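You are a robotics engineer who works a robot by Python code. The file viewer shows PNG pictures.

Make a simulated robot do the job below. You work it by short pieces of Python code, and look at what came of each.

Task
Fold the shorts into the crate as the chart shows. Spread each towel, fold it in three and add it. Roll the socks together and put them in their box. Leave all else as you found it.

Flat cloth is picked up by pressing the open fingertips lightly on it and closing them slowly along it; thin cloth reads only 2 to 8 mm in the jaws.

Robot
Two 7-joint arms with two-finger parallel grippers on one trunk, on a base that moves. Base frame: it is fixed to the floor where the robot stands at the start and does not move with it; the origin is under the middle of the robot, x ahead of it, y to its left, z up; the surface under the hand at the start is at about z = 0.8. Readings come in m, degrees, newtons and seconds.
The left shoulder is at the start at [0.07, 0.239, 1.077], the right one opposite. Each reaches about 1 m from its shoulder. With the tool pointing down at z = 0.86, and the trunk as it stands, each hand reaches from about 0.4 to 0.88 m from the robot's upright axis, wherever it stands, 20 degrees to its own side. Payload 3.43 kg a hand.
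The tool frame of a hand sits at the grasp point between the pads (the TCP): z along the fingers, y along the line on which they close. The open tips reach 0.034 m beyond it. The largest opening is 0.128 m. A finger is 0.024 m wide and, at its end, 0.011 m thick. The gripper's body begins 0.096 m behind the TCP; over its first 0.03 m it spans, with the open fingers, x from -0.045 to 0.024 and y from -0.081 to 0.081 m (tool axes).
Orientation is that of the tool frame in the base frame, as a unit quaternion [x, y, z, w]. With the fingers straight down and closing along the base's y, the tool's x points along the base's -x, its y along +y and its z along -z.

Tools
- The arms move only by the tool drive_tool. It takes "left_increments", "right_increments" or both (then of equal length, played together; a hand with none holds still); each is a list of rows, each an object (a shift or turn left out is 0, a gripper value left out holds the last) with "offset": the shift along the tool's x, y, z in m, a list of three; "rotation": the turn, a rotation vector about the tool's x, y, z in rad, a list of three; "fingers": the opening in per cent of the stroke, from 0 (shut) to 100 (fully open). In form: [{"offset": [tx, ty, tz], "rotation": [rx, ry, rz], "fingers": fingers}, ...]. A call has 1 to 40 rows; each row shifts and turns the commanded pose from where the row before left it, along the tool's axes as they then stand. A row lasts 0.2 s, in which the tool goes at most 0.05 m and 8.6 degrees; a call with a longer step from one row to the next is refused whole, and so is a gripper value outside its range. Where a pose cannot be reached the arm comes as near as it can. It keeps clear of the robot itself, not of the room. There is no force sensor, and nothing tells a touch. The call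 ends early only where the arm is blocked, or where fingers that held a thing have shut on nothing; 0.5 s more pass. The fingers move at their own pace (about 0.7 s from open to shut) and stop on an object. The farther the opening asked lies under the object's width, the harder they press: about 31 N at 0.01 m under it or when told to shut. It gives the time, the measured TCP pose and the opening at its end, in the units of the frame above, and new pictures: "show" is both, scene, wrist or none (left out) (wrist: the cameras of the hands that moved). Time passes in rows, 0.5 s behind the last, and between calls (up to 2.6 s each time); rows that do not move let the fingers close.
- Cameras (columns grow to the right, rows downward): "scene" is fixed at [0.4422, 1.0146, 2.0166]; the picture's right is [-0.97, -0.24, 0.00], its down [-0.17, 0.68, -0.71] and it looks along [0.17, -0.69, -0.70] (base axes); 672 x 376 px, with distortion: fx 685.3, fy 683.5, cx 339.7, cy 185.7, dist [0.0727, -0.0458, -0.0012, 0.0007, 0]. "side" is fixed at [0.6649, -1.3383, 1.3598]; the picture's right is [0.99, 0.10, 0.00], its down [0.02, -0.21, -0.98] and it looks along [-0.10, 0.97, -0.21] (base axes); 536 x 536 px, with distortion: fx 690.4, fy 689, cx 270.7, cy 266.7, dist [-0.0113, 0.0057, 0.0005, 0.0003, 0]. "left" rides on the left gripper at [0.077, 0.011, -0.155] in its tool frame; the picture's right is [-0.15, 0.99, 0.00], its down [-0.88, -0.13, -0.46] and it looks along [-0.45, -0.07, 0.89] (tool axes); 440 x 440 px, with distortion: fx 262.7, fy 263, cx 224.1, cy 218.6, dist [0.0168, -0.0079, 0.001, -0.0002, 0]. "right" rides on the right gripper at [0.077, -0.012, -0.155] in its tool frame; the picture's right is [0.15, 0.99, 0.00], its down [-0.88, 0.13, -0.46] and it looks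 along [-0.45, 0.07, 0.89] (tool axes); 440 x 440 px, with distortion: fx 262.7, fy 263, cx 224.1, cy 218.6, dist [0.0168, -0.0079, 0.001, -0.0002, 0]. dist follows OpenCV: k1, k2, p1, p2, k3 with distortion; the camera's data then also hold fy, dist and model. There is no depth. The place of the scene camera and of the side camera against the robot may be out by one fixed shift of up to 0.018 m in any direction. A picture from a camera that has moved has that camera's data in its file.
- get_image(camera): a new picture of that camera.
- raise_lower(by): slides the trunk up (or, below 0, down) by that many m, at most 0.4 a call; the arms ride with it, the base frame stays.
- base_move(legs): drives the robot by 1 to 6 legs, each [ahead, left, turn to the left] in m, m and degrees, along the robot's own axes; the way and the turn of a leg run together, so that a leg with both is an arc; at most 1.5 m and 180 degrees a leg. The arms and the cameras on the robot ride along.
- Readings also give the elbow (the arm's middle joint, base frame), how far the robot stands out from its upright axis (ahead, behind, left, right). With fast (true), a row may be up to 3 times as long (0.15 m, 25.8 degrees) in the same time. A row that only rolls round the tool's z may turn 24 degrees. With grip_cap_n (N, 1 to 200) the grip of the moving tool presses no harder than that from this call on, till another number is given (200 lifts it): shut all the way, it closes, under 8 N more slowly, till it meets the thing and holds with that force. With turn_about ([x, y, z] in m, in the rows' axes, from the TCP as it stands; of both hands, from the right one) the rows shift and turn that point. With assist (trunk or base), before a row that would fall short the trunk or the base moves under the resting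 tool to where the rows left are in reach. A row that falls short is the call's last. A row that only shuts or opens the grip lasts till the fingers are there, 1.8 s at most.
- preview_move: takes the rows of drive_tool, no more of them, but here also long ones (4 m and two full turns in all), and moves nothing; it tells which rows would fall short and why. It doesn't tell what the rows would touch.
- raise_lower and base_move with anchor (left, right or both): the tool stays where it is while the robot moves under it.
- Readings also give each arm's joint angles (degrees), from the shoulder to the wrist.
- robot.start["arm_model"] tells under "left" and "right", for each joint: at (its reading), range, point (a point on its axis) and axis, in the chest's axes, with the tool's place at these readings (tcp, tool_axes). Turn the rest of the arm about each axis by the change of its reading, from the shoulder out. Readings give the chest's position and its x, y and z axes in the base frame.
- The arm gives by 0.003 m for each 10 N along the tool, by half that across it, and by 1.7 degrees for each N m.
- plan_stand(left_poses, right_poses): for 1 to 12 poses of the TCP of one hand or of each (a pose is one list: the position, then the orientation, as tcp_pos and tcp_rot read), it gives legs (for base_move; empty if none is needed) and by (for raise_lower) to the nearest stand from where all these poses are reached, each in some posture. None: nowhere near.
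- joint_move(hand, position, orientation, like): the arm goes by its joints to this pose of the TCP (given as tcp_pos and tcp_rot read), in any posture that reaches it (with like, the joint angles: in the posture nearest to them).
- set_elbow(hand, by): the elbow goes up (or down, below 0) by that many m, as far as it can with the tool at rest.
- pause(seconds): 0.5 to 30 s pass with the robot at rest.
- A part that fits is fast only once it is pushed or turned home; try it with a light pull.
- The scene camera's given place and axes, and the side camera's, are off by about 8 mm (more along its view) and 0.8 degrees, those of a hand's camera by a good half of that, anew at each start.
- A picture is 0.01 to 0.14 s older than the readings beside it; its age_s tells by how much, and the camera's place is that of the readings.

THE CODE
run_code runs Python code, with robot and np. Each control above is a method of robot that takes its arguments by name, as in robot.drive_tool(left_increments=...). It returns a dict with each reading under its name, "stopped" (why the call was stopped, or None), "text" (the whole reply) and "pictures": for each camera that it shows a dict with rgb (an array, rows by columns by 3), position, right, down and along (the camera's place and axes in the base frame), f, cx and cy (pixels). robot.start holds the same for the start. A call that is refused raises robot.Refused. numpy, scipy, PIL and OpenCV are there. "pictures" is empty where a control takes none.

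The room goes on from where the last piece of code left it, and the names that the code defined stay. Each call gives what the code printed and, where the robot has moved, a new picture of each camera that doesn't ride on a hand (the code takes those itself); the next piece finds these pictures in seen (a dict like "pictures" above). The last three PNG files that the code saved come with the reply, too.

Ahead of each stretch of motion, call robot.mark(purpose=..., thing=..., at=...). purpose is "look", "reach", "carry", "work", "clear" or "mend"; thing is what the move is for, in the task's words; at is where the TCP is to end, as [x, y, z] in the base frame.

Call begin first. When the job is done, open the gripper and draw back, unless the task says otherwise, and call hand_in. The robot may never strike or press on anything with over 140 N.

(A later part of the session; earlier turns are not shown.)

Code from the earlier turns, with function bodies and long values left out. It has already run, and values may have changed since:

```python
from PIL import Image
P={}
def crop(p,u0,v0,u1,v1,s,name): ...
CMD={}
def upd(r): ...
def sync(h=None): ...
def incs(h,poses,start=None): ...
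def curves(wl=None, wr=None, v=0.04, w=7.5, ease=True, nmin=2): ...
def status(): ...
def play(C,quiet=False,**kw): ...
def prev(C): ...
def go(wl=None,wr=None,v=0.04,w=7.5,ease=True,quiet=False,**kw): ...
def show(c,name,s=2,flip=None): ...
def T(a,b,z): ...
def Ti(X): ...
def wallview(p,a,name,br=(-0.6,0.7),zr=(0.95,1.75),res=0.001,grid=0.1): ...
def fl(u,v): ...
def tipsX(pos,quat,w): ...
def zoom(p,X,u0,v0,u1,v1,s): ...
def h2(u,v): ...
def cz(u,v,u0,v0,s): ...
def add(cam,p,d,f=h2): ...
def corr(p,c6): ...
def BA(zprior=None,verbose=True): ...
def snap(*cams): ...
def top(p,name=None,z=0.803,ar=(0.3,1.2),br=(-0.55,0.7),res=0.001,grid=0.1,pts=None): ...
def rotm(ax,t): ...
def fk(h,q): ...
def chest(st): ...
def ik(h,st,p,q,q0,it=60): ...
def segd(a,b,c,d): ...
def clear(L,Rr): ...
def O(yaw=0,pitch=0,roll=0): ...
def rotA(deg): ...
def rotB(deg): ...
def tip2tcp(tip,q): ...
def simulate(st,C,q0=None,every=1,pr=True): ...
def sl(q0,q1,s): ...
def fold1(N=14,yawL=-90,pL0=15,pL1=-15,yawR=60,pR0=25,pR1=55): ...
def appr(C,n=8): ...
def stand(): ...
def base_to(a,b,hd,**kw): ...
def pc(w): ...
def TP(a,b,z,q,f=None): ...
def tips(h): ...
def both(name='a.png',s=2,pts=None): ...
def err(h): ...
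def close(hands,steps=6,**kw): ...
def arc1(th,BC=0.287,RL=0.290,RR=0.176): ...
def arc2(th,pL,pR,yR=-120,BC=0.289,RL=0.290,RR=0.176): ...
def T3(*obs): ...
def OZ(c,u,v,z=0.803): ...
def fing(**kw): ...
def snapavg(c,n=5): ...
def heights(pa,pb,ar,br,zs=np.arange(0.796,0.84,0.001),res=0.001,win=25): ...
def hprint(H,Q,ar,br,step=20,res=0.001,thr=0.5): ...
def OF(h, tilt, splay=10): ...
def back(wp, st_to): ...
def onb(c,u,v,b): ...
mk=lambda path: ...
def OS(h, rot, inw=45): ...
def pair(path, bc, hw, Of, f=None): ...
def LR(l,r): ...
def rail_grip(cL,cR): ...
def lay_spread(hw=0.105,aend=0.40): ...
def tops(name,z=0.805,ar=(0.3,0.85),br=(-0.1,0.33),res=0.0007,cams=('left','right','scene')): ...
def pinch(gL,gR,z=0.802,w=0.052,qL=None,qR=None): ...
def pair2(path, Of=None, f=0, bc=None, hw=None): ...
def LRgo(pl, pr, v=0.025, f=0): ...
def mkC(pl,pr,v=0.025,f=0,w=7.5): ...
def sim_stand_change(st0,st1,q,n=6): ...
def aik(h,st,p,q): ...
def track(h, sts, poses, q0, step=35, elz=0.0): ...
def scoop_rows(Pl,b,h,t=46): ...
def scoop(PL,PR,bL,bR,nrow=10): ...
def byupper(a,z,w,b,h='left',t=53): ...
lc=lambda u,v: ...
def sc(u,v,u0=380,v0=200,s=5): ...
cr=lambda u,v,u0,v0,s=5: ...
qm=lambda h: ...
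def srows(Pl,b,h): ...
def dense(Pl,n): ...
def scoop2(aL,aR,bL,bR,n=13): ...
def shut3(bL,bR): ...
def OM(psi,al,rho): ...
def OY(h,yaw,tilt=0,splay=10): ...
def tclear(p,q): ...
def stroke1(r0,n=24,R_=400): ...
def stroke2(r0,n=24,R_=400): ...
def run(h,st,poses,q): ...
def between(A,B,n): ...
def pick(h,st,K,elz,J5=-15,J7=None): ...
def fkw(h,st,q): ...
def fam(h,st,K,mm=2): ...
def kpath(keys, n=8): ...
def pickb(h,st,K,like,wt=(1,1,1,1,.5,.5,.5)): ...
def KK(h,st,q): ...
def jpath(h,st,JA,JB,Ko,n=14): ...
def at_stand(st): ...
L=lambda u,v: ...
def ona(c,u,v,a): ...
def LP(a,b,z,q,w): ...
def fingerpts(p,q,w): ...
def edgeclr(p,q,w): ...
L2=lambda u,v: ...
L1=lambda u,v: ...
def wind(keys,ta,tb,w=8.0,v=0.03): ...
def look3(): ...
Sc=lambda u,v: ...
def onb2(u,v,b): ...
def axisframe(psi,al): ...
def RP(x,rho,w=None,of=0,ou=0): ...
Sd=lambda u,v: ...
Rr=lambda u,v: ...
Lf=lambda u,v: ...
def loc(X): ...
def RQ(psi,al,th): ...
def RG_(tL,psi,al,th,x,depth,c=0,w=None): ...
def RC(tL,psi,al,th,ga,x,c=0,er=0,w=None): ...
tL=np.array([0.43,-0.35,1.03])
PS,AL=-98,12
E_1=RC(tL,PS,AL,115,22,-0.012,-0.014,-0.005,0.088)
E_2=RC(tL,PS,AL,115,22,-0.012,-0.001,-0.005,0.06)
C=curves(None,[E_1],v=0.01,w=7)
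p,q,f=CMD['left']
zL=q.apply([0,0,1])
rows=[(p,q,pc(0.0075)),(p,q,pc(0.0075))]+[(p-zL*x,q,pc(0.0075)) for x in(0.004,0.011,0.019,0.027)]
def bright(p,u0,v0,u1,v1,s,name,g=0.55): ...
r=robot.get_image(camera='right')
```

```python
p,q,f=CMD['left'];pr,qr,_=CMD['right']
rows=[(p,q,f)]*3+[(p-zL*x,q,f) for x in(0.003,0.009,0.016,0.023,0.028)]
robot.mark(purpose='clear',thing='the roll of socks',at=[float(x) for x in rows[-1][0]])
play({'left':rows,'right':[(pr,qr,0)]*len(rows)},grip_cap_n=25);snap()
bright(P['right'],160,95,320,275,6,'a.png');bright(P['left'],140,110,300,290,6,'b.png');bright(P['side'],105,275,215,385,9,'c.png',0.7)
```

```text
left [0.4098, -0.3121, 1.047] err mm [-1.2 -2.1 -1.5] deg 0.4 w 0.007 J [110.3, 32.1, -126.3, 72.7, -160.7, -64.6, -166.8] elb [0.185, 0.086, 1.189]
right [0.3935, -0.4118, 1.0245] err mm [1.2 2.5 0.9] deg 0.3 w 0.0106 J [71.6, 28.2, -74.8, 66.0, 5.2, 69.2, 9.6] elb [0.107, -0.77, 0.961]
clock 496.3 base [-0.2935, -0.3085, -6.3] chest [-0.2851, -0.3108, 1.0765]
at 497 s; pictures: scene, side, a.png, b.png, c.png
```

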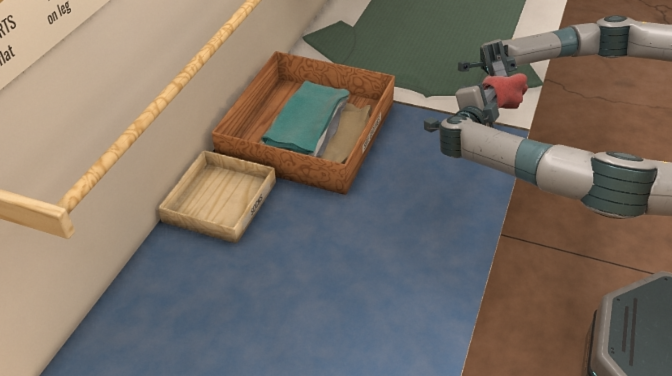

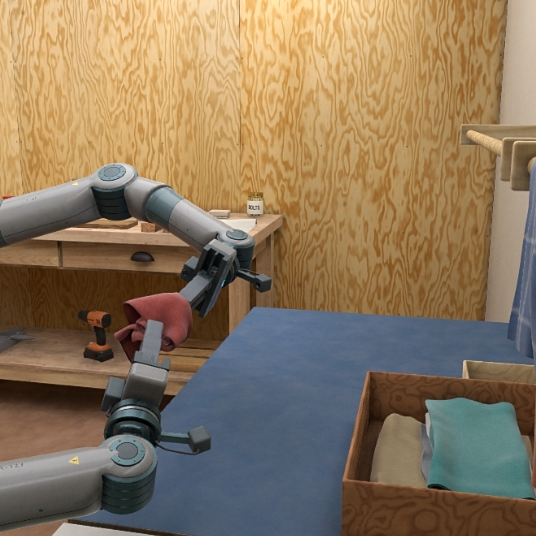

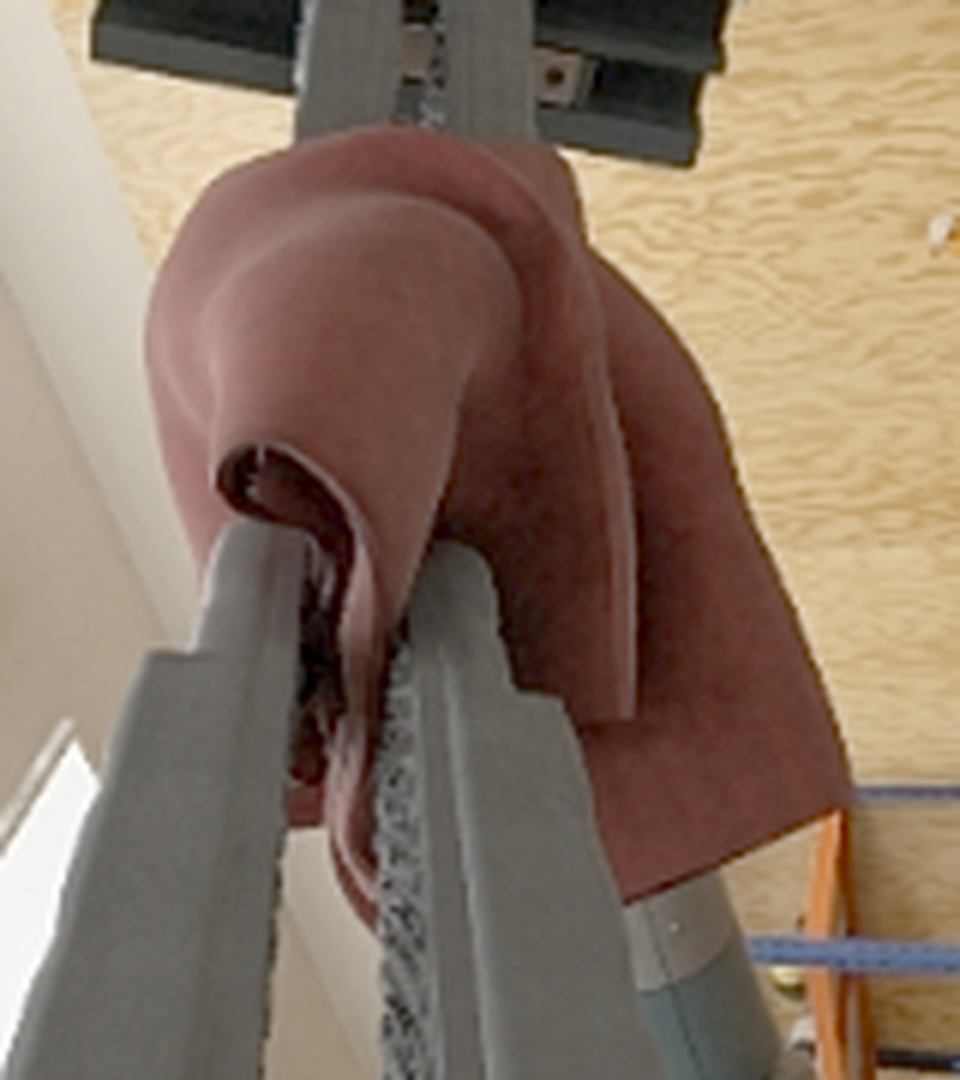

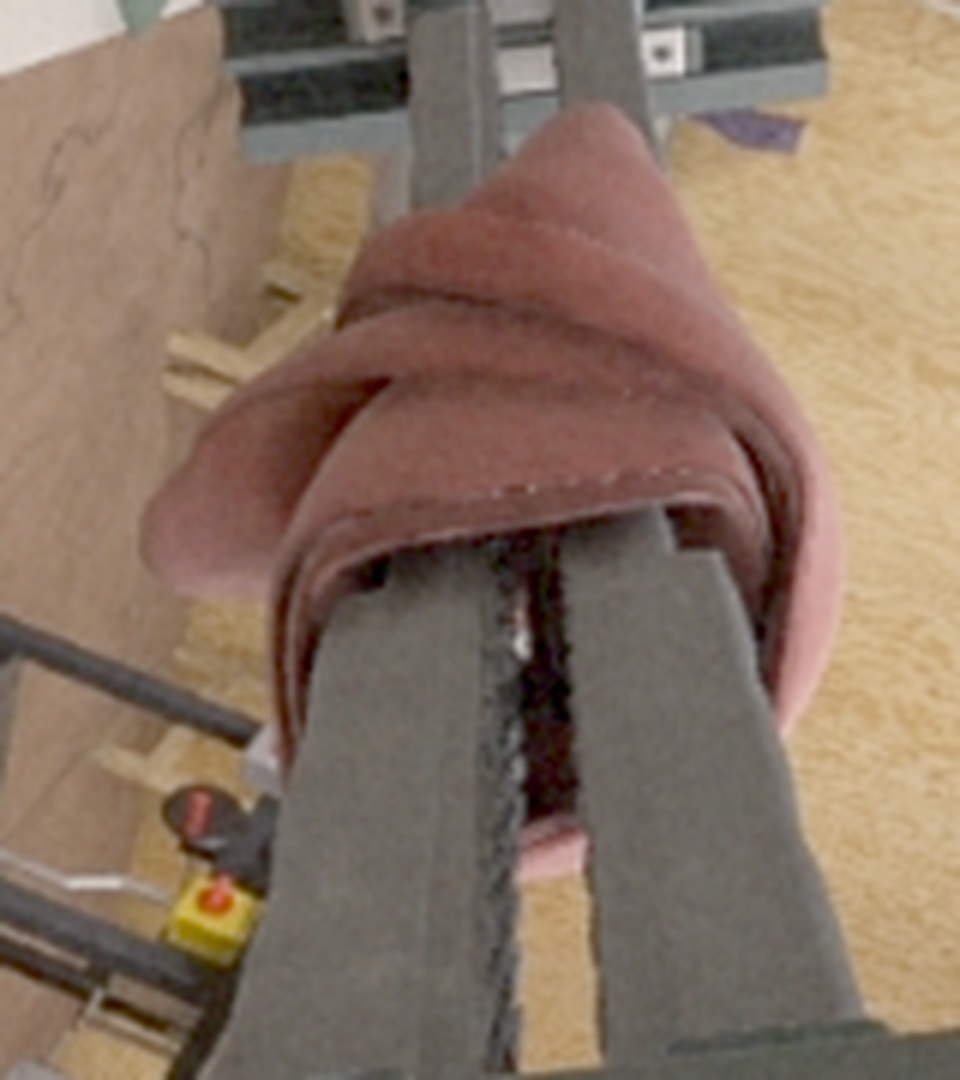

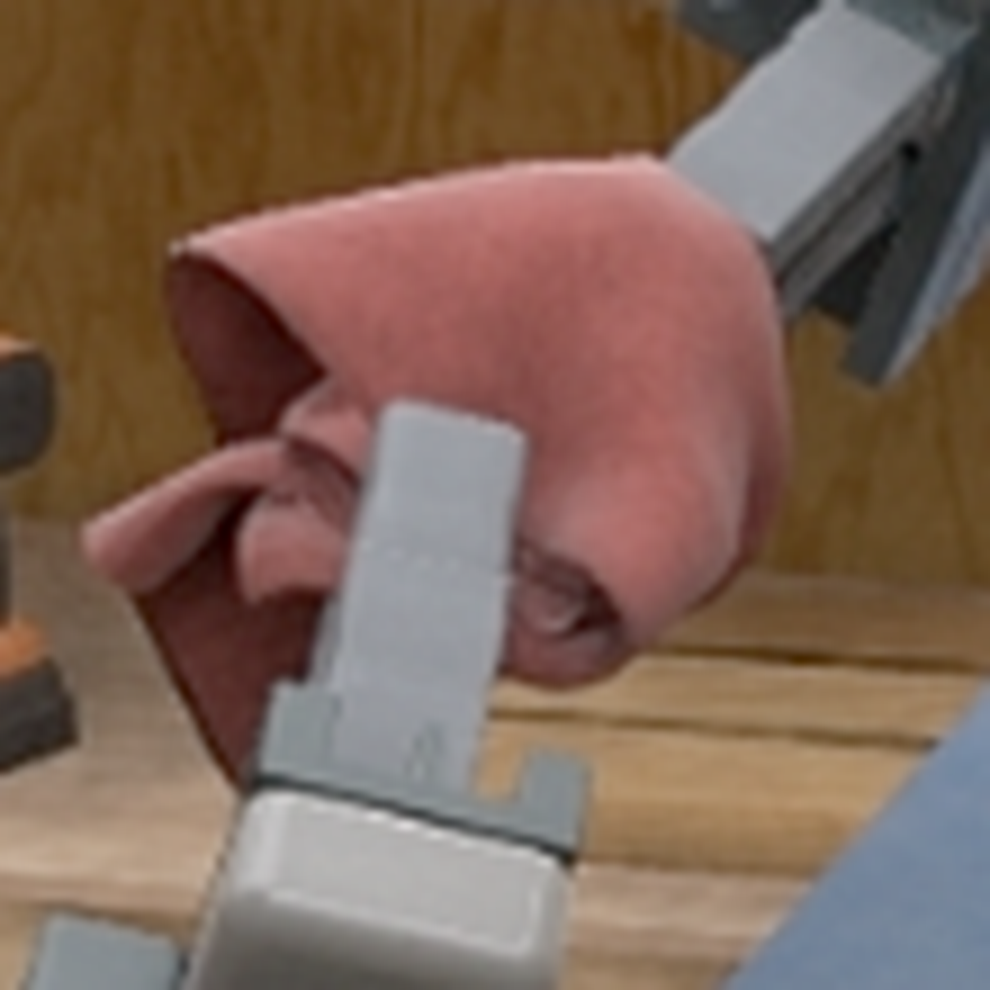

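```python
p,q,f=CMD['left']
play({'left':[(p,q,pc(0.014))]*2});snap()
bright(P['left'],140,110,300,290,6,'b.png');bright(P['side'],105,275,215,385,9,'c.png',0.7)
```

```text
left [0.41, -0.3121, 1.0471] err mm [-1.  -2.1 -1.4] deg 0.6 w 0.0118 J [110.1, 32.0, -126.2, 72.3, -160.7, -65.2, -166.9] elb [0.186, 0.084, 1.188]
right [0.3937, -0.4114, 1.0249] err mm [1.4 2.9 1.3] deg 0.5 w 0.0109 J [71.6, 28.1, -74.8, 66.0, 5.2, 69.1, 9.6] elb [0.107, -0.77, 0.961]
clock 500.6 base [-0.2935, -0.3085, -6.3] chest [-0.2851, -0.3107, 1.0765]
at 501 s; pictures: scene, side, b.png, c.png
```

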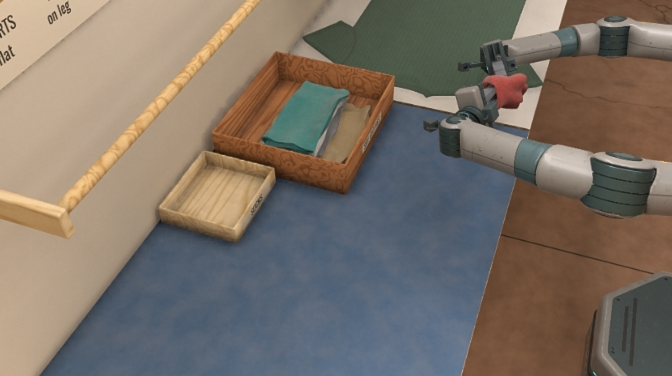

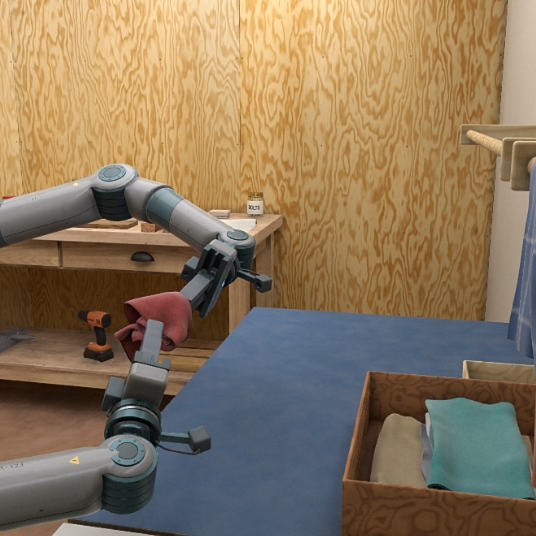

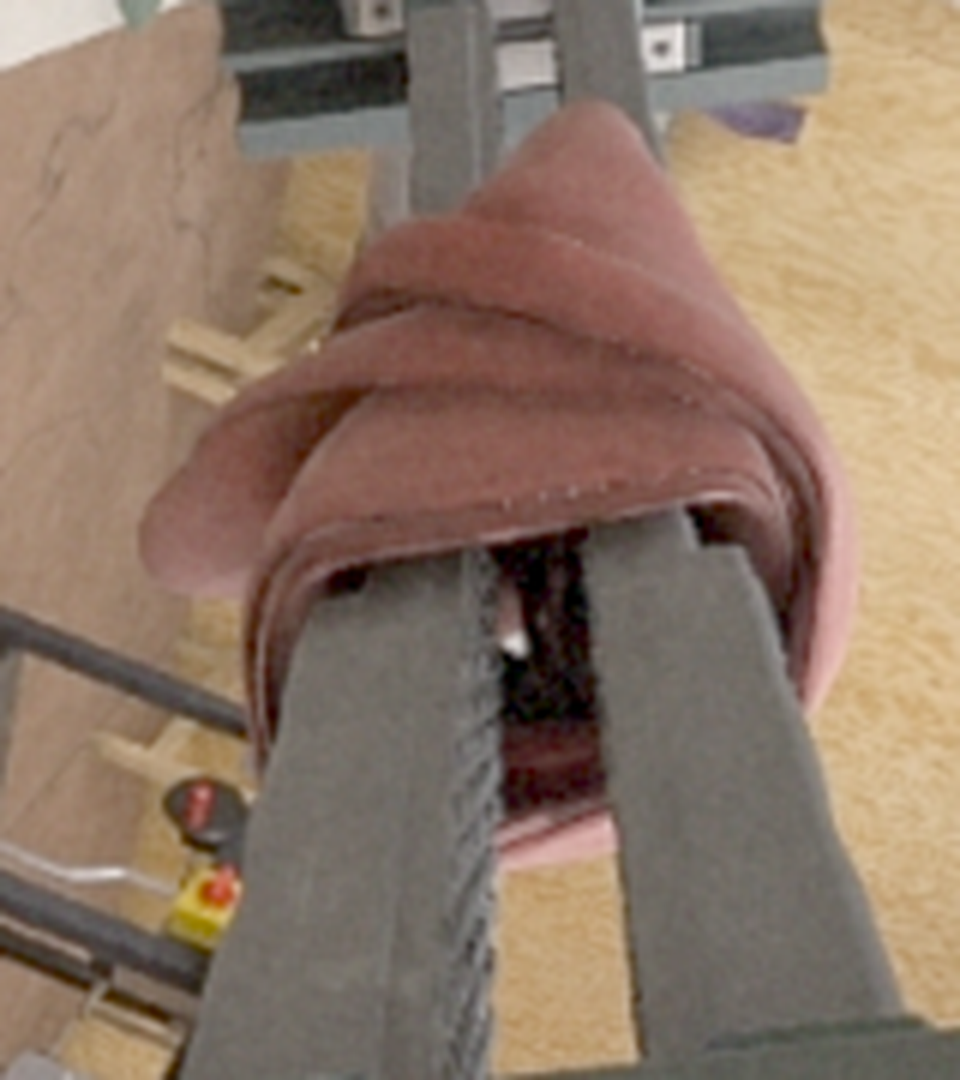

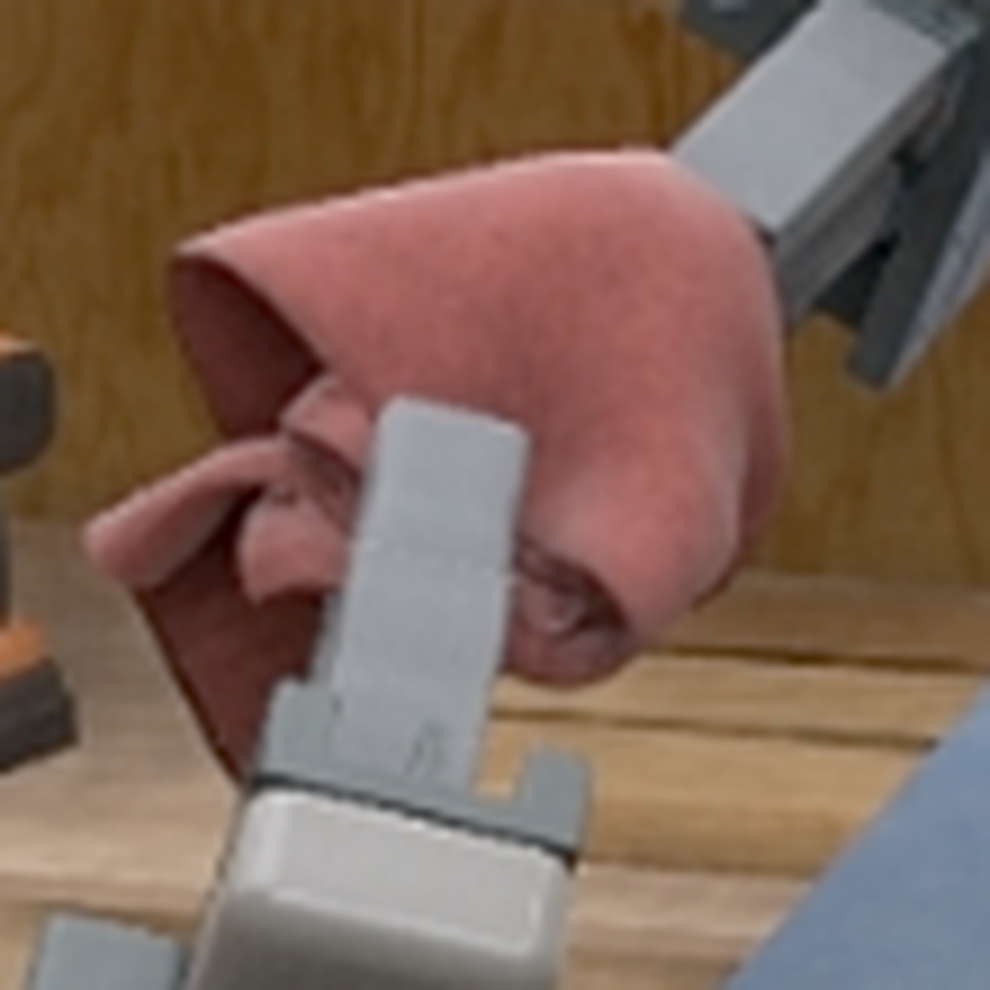

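```python
p,q,f=CMD['left']
play({'left':[(p,q,pc(0.002))]*2});snap()
bright(P['left'],140,110,300,290,6,'b.png');bright(P['side'],105,275,215,385,9,'c.png',0.7)
```

```text
left [0.4108, -0.3102, 1.048] err mm [-0.2 -0.2 -0.5] deg 0.2 w 0.0025 J [110.2, 32.5, -126.1, 72.8, -160.6, -64.4, -167.0] elb [0.184, 0.088, 1.189]
right [0.3936, -0.4127, 1.0231] err mm [ 1.3  1.6 -0.5] deg 0.3 w 0.0104 J [71.6, 28.2, -74.9, 65.9, 5.1, 69.4, 9.6] elb [0.107, -0.77, 0.961]
clock 501.8 base [-0.2935, -0.3085, -6.3] chest [-0.2851, -0.3107, 1.0765]
at 502 s; pictures: scene, side, b.png, c.png
```

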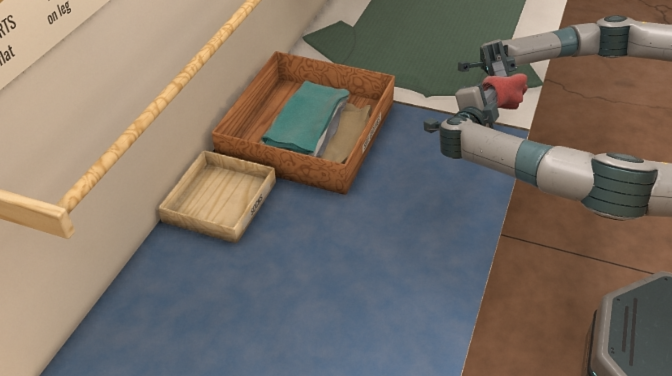

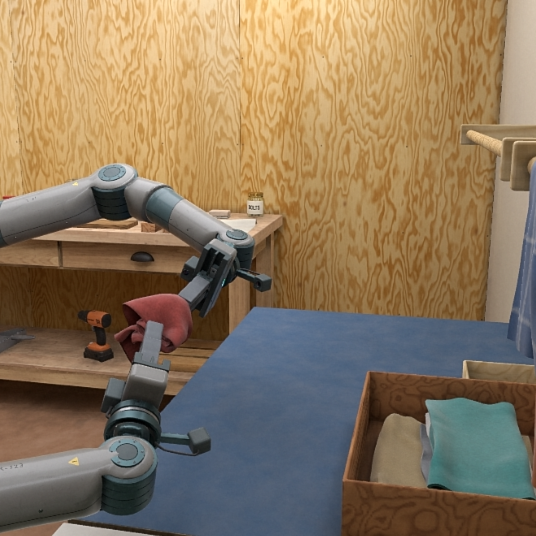

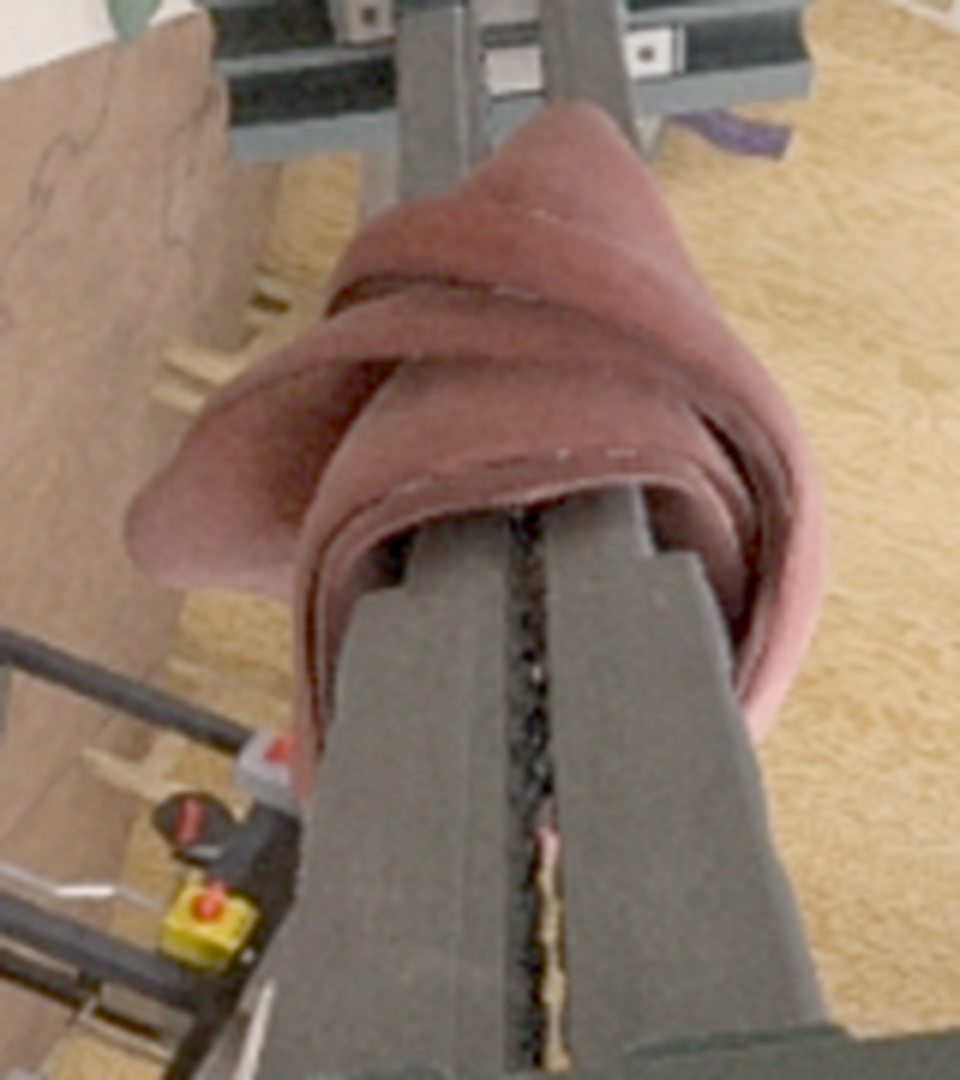

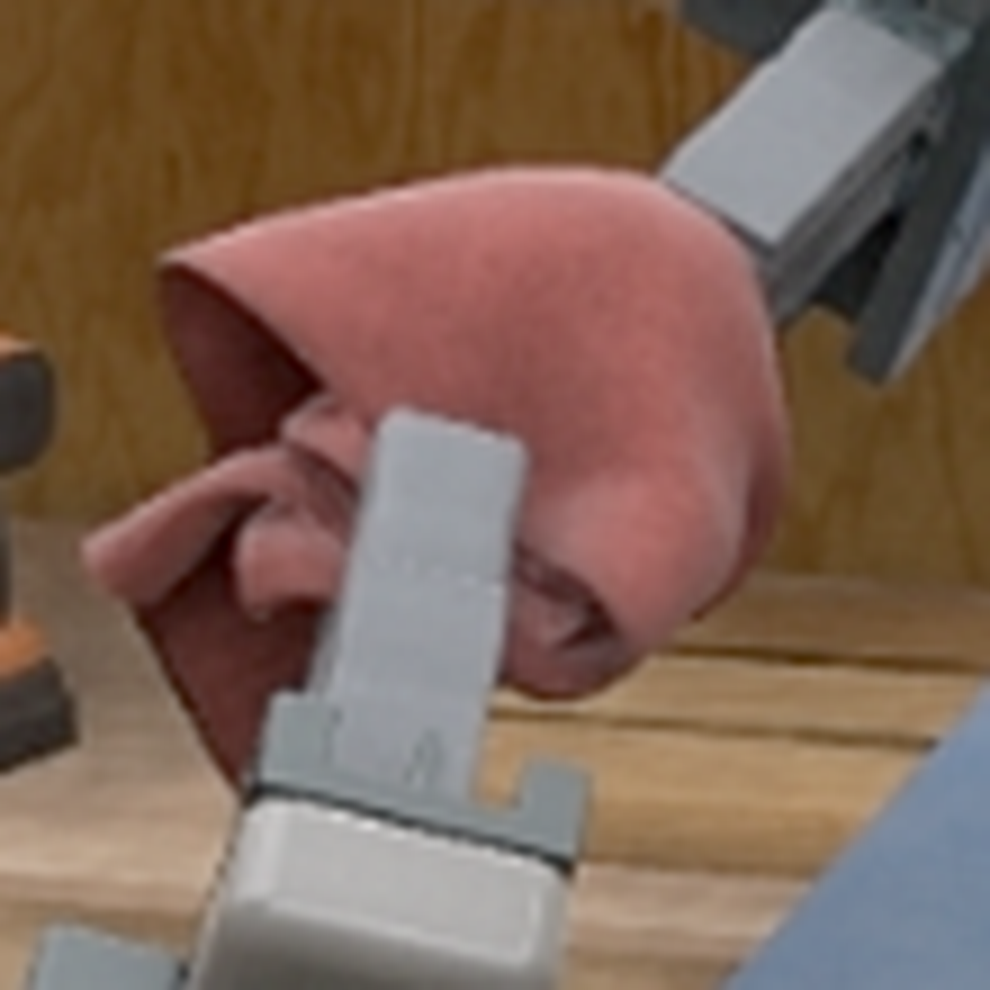

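```python
p,q,f=CMD['left']
rows=[(p-zL*x,q,f) for x in(0.004,0.011,0.018,0.022)]
robot.mark(purpose='clear',thing='the roll of socks',at=[float(x) for x in rows[-1][0]])
play({'left':rows});snap()
bright(P['right'],160,95,320,275,6,'a.png');bright(P['left'],140,110,300,290,6,'b.png');bright(P['side'],105,275,215,385,9,'c.png',0.7)
```

```text
left [0.4157, -0.2916, 1.0516] err mm [-0.6 -2.5 -1.5] deg 0.3 w 0.0025 J [111.0, 33.2, -127.7, 71.4, -160.2, -66.9, -167.2] elb [0.181, 0.093, 1.192]
right [0.3932, -0.4106, 1.0236] err mm [ 0.9  3.7 -0. ] deg 0.2 w 0.0101 J [71.6, 28.1, -74.9, 66.0, 5.0, 69.2, 9.6] elb [0.107, -0.77, 0.961]
clock 503.1 base [-0.2935, -0.3085, -6.3] chest [-0.2851, -0.3106, 1.0768]
at 503 s; pictures: scene, side, a.png, b.png, c.png
```

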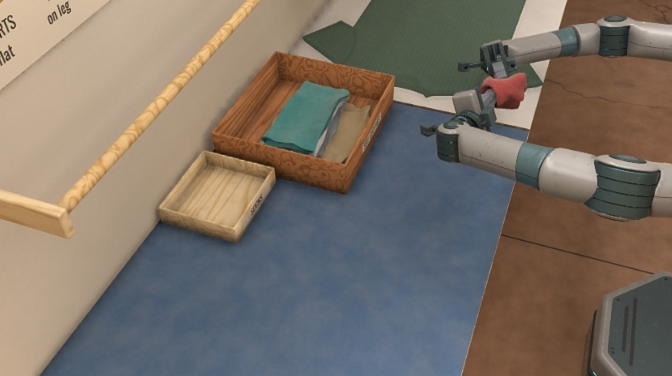

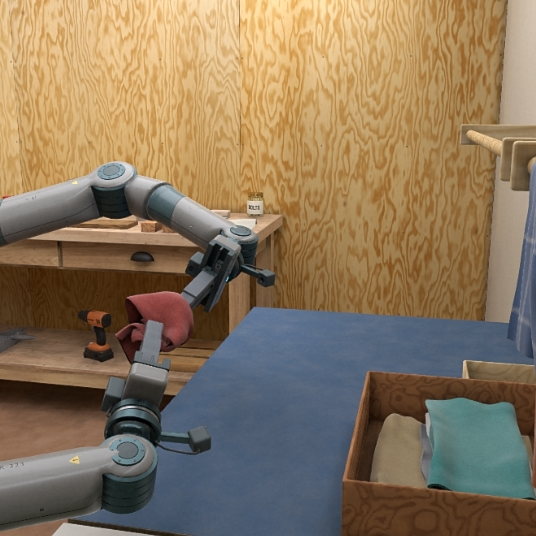

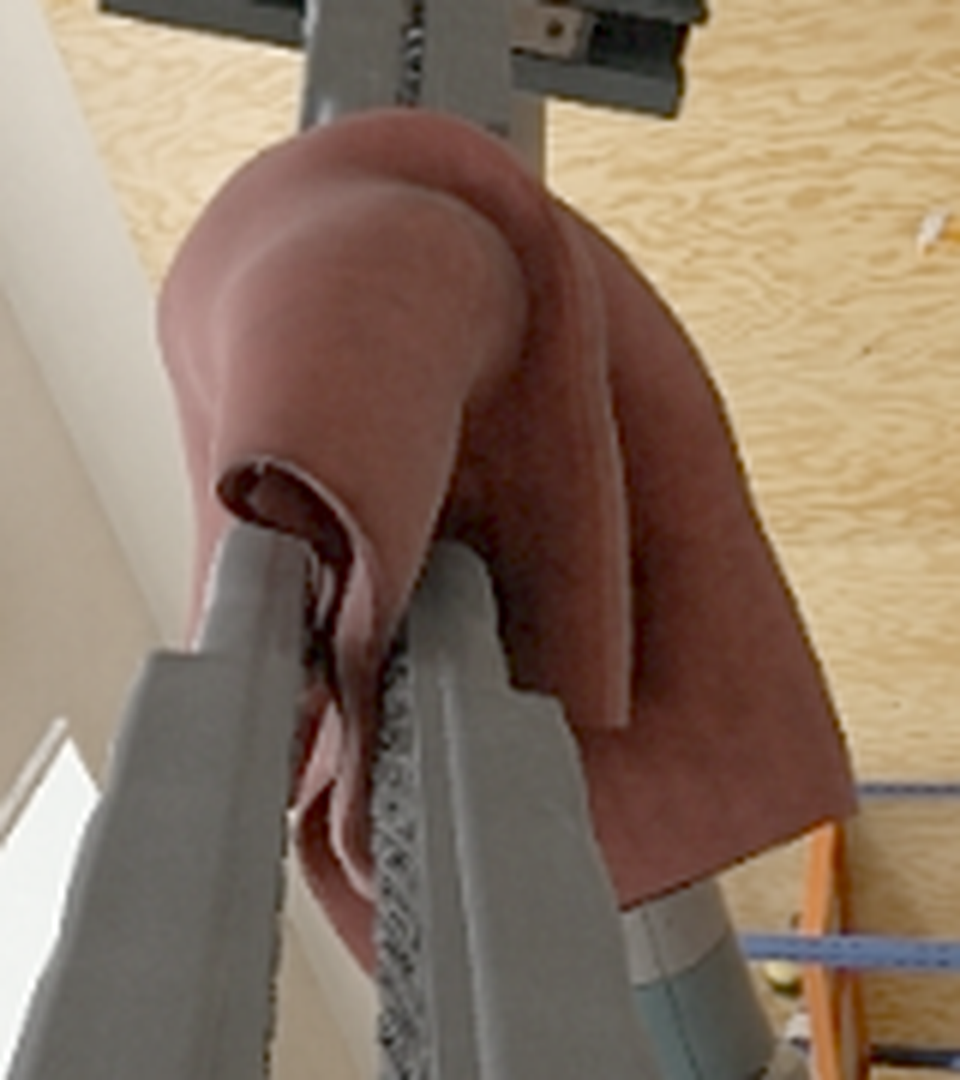

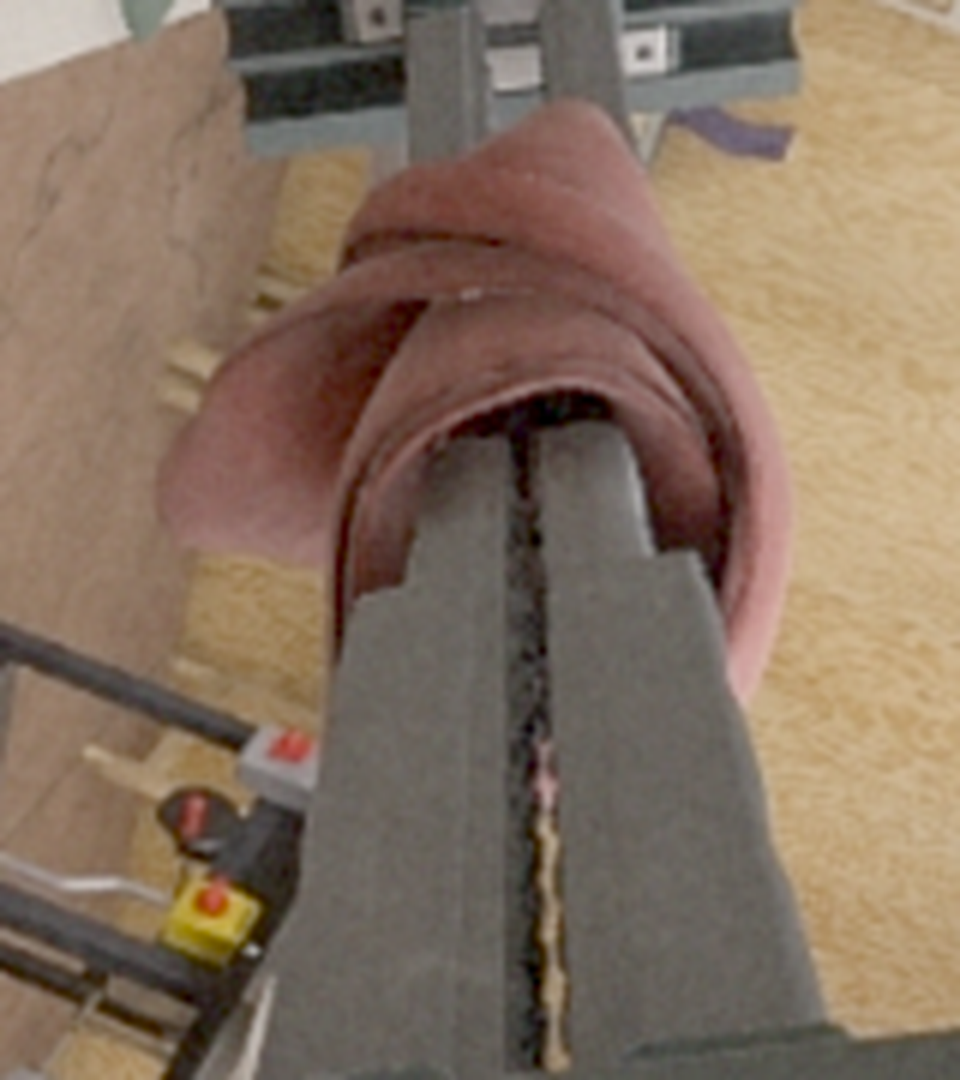

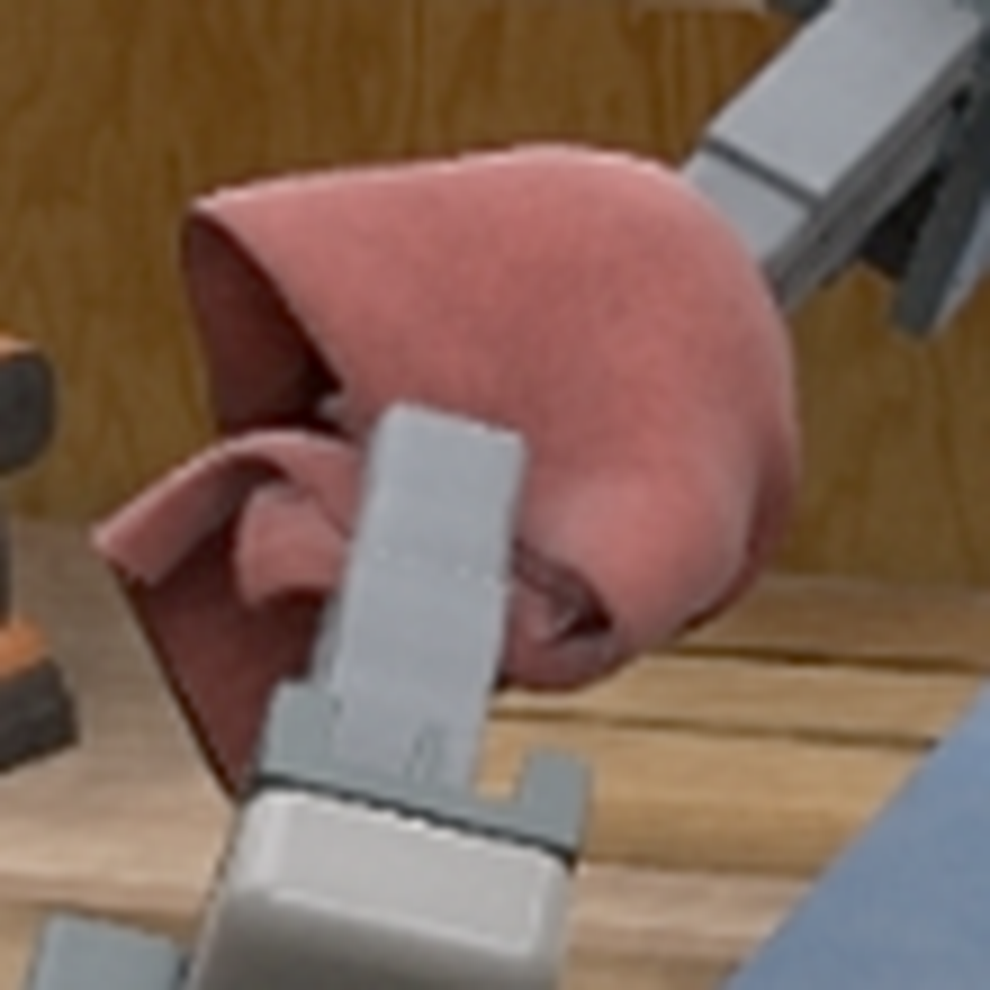

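```python
p,q,f=CMD['left']
play({'left':[(p,q,pc(0.013))]*2});snap()
bright(P['right'],160,95,320,275,6,'a.png');bright(P['left'],140,110,300,290,6,'b.png',0.45);bright(P['side'],105,275,215,385,9,'c.png',0.7)
```

```text
left [0.4165, -0.2888, 1.0525] err mm [ 0.2  0.3 -0.6] deg 0.1 w 0.0134 J [110.9, 33.2, -127.7, 70.9, -160.3, -67.6, -167.1] elb [0.181, 0.093, 1.192]
right [0.3935, -0.4131, 1.0228] err mm [ 1.2  1.2 -0.8] deg 0.2 w 0.0101 J [71.6, 28.2, -75.0, 65.7, 5.0, 69.6, 9.6] elb [0.107, -0.77, 0.962]
clock 508.8 base [-0.2935, -0.3085, -6.3] chest [-0.2851, -0.3107, 1.0768]
at 509 s; pictures: scene, side, a.png, b.png, c.png
```

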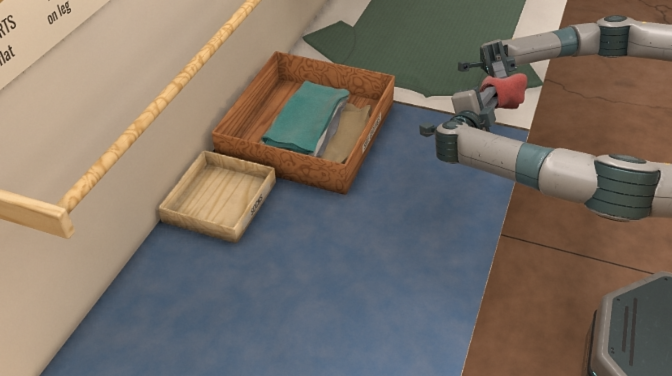

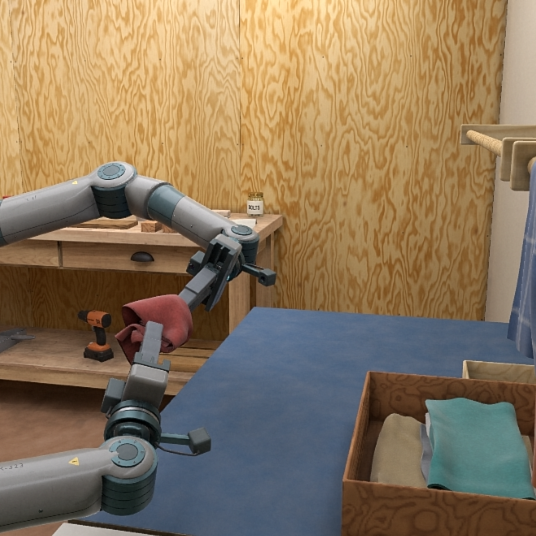

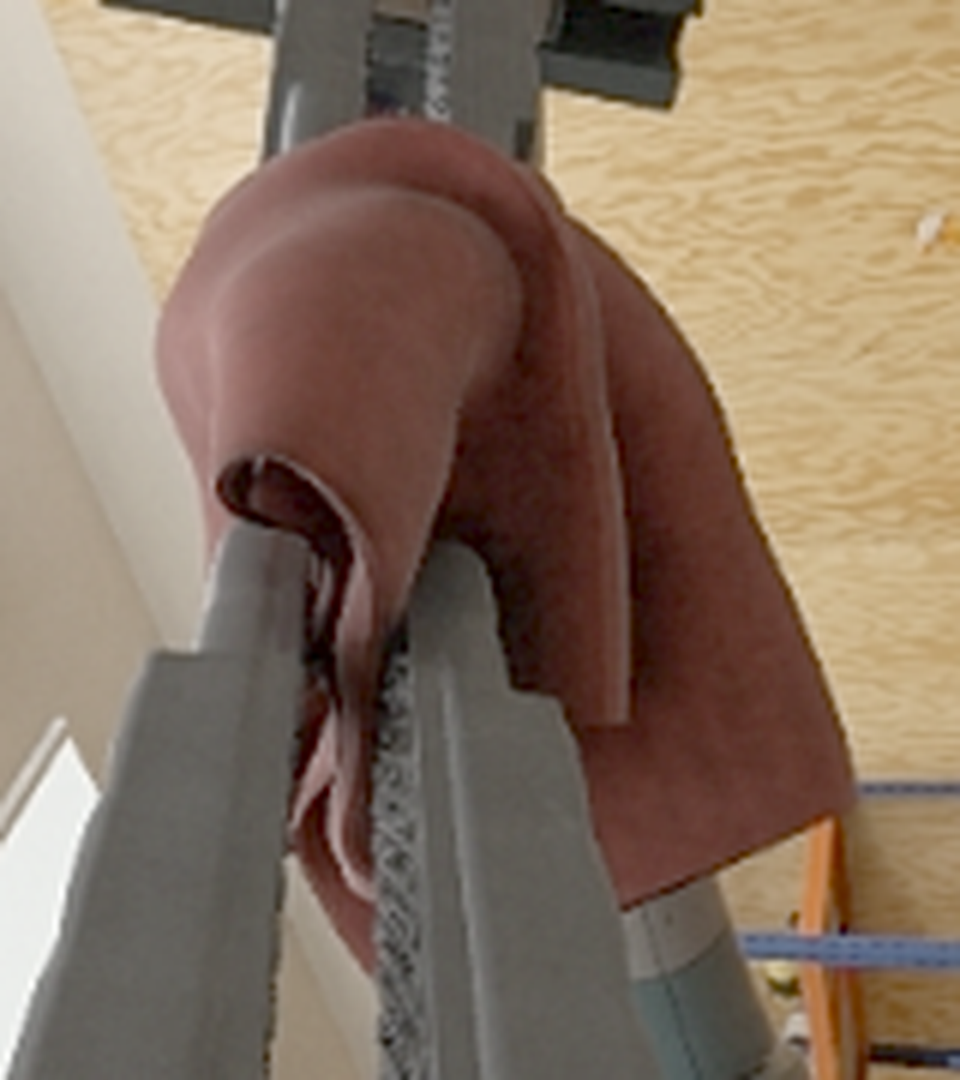

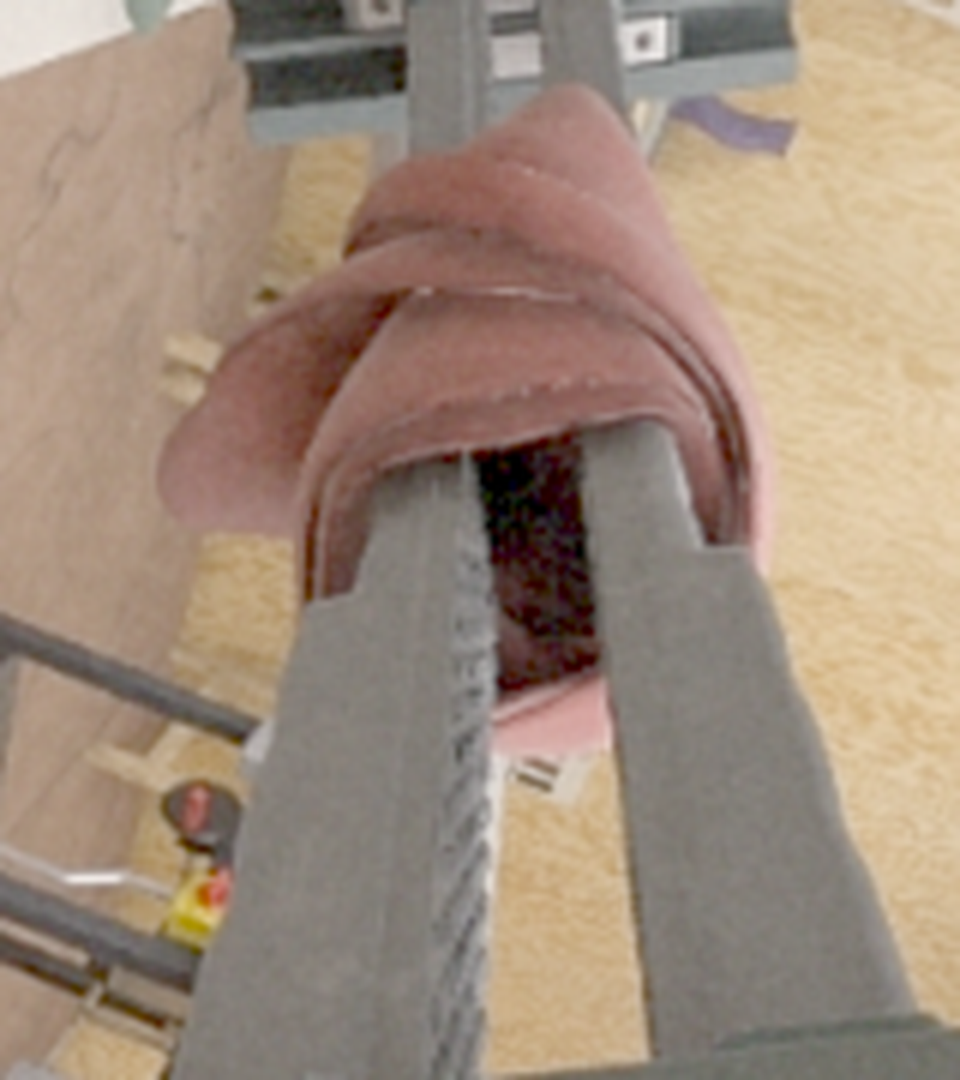

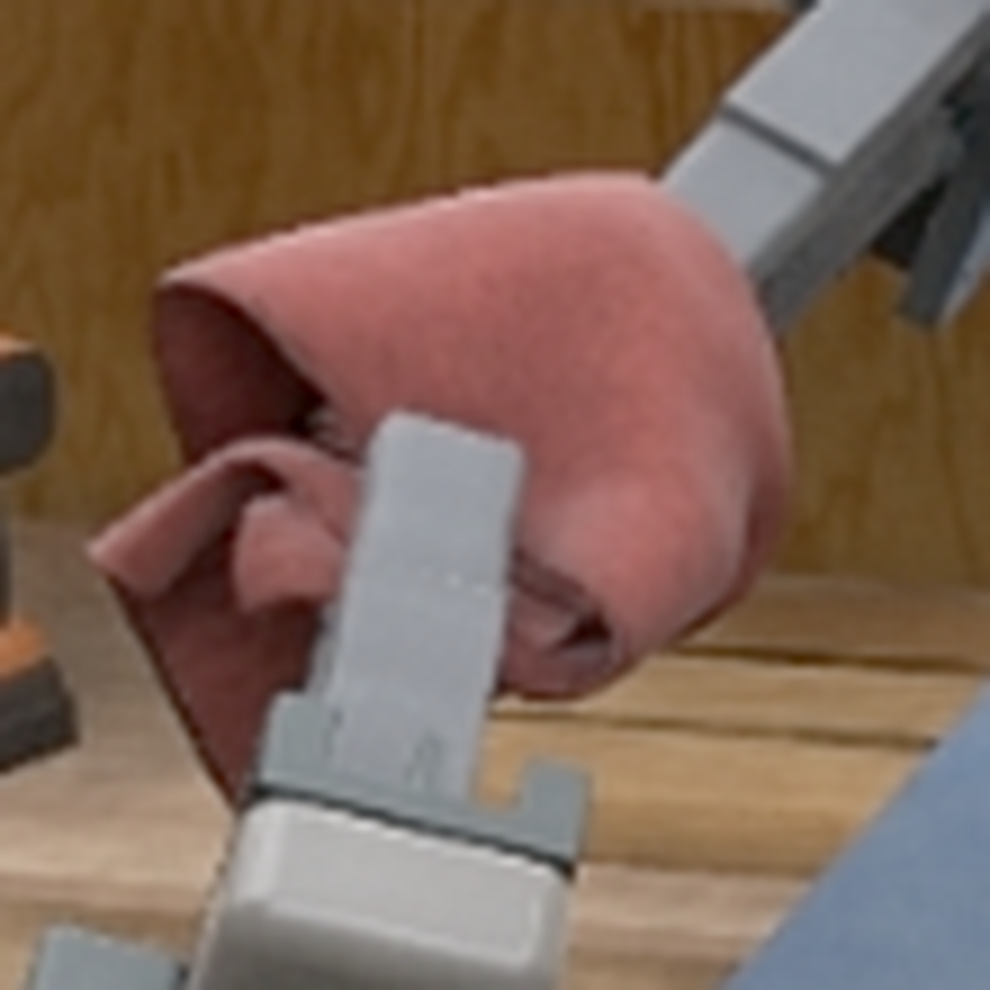

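```python
p,q,f=CMD['left']
rows=[(p-zL*x,q,pc(0.0095)) for x in(0.003,0.012,0.025,0.042,0.055)]
robot.mark(purpose='clear',thing='the roll of socks',at=[float(x) for x in rows[-1][0]])
play({'left':rows});snap()
bright(P['right'],150,95,320,285,5,'a.png');bright(P['left'],140,100,300,270,6,'b.png',0.5);bright(P['side'],100,275,215,390,8,'c.png',0.7)
```

```text
left [0.4302, -0.237, 1.0645] err mm [ 0.7 -0.  -0. ] deg 0.2 w 0.0098 J [110.9, 35.7, -127.8, 65.5, -162.2, -74.8, -165.1] elb [0.174, 0.11, 1.188]
right [0.3935, -0.4131, 1.0228] err mm [ 1.2  1.2 -0.8] deg 0.2 w 0.0101 J [71.6, 28.2, -75.0, 65.7, 5.0, 69.6, 9.7] elb [0.107, -0.77, 0.962]
clock 510.4 base [-0.2935, -0.3085, -6.3] chest [-0.2851, -0.3106, 1.0768]
at 511 s; pictures: scene, side, a.png, b.png, c.png
```

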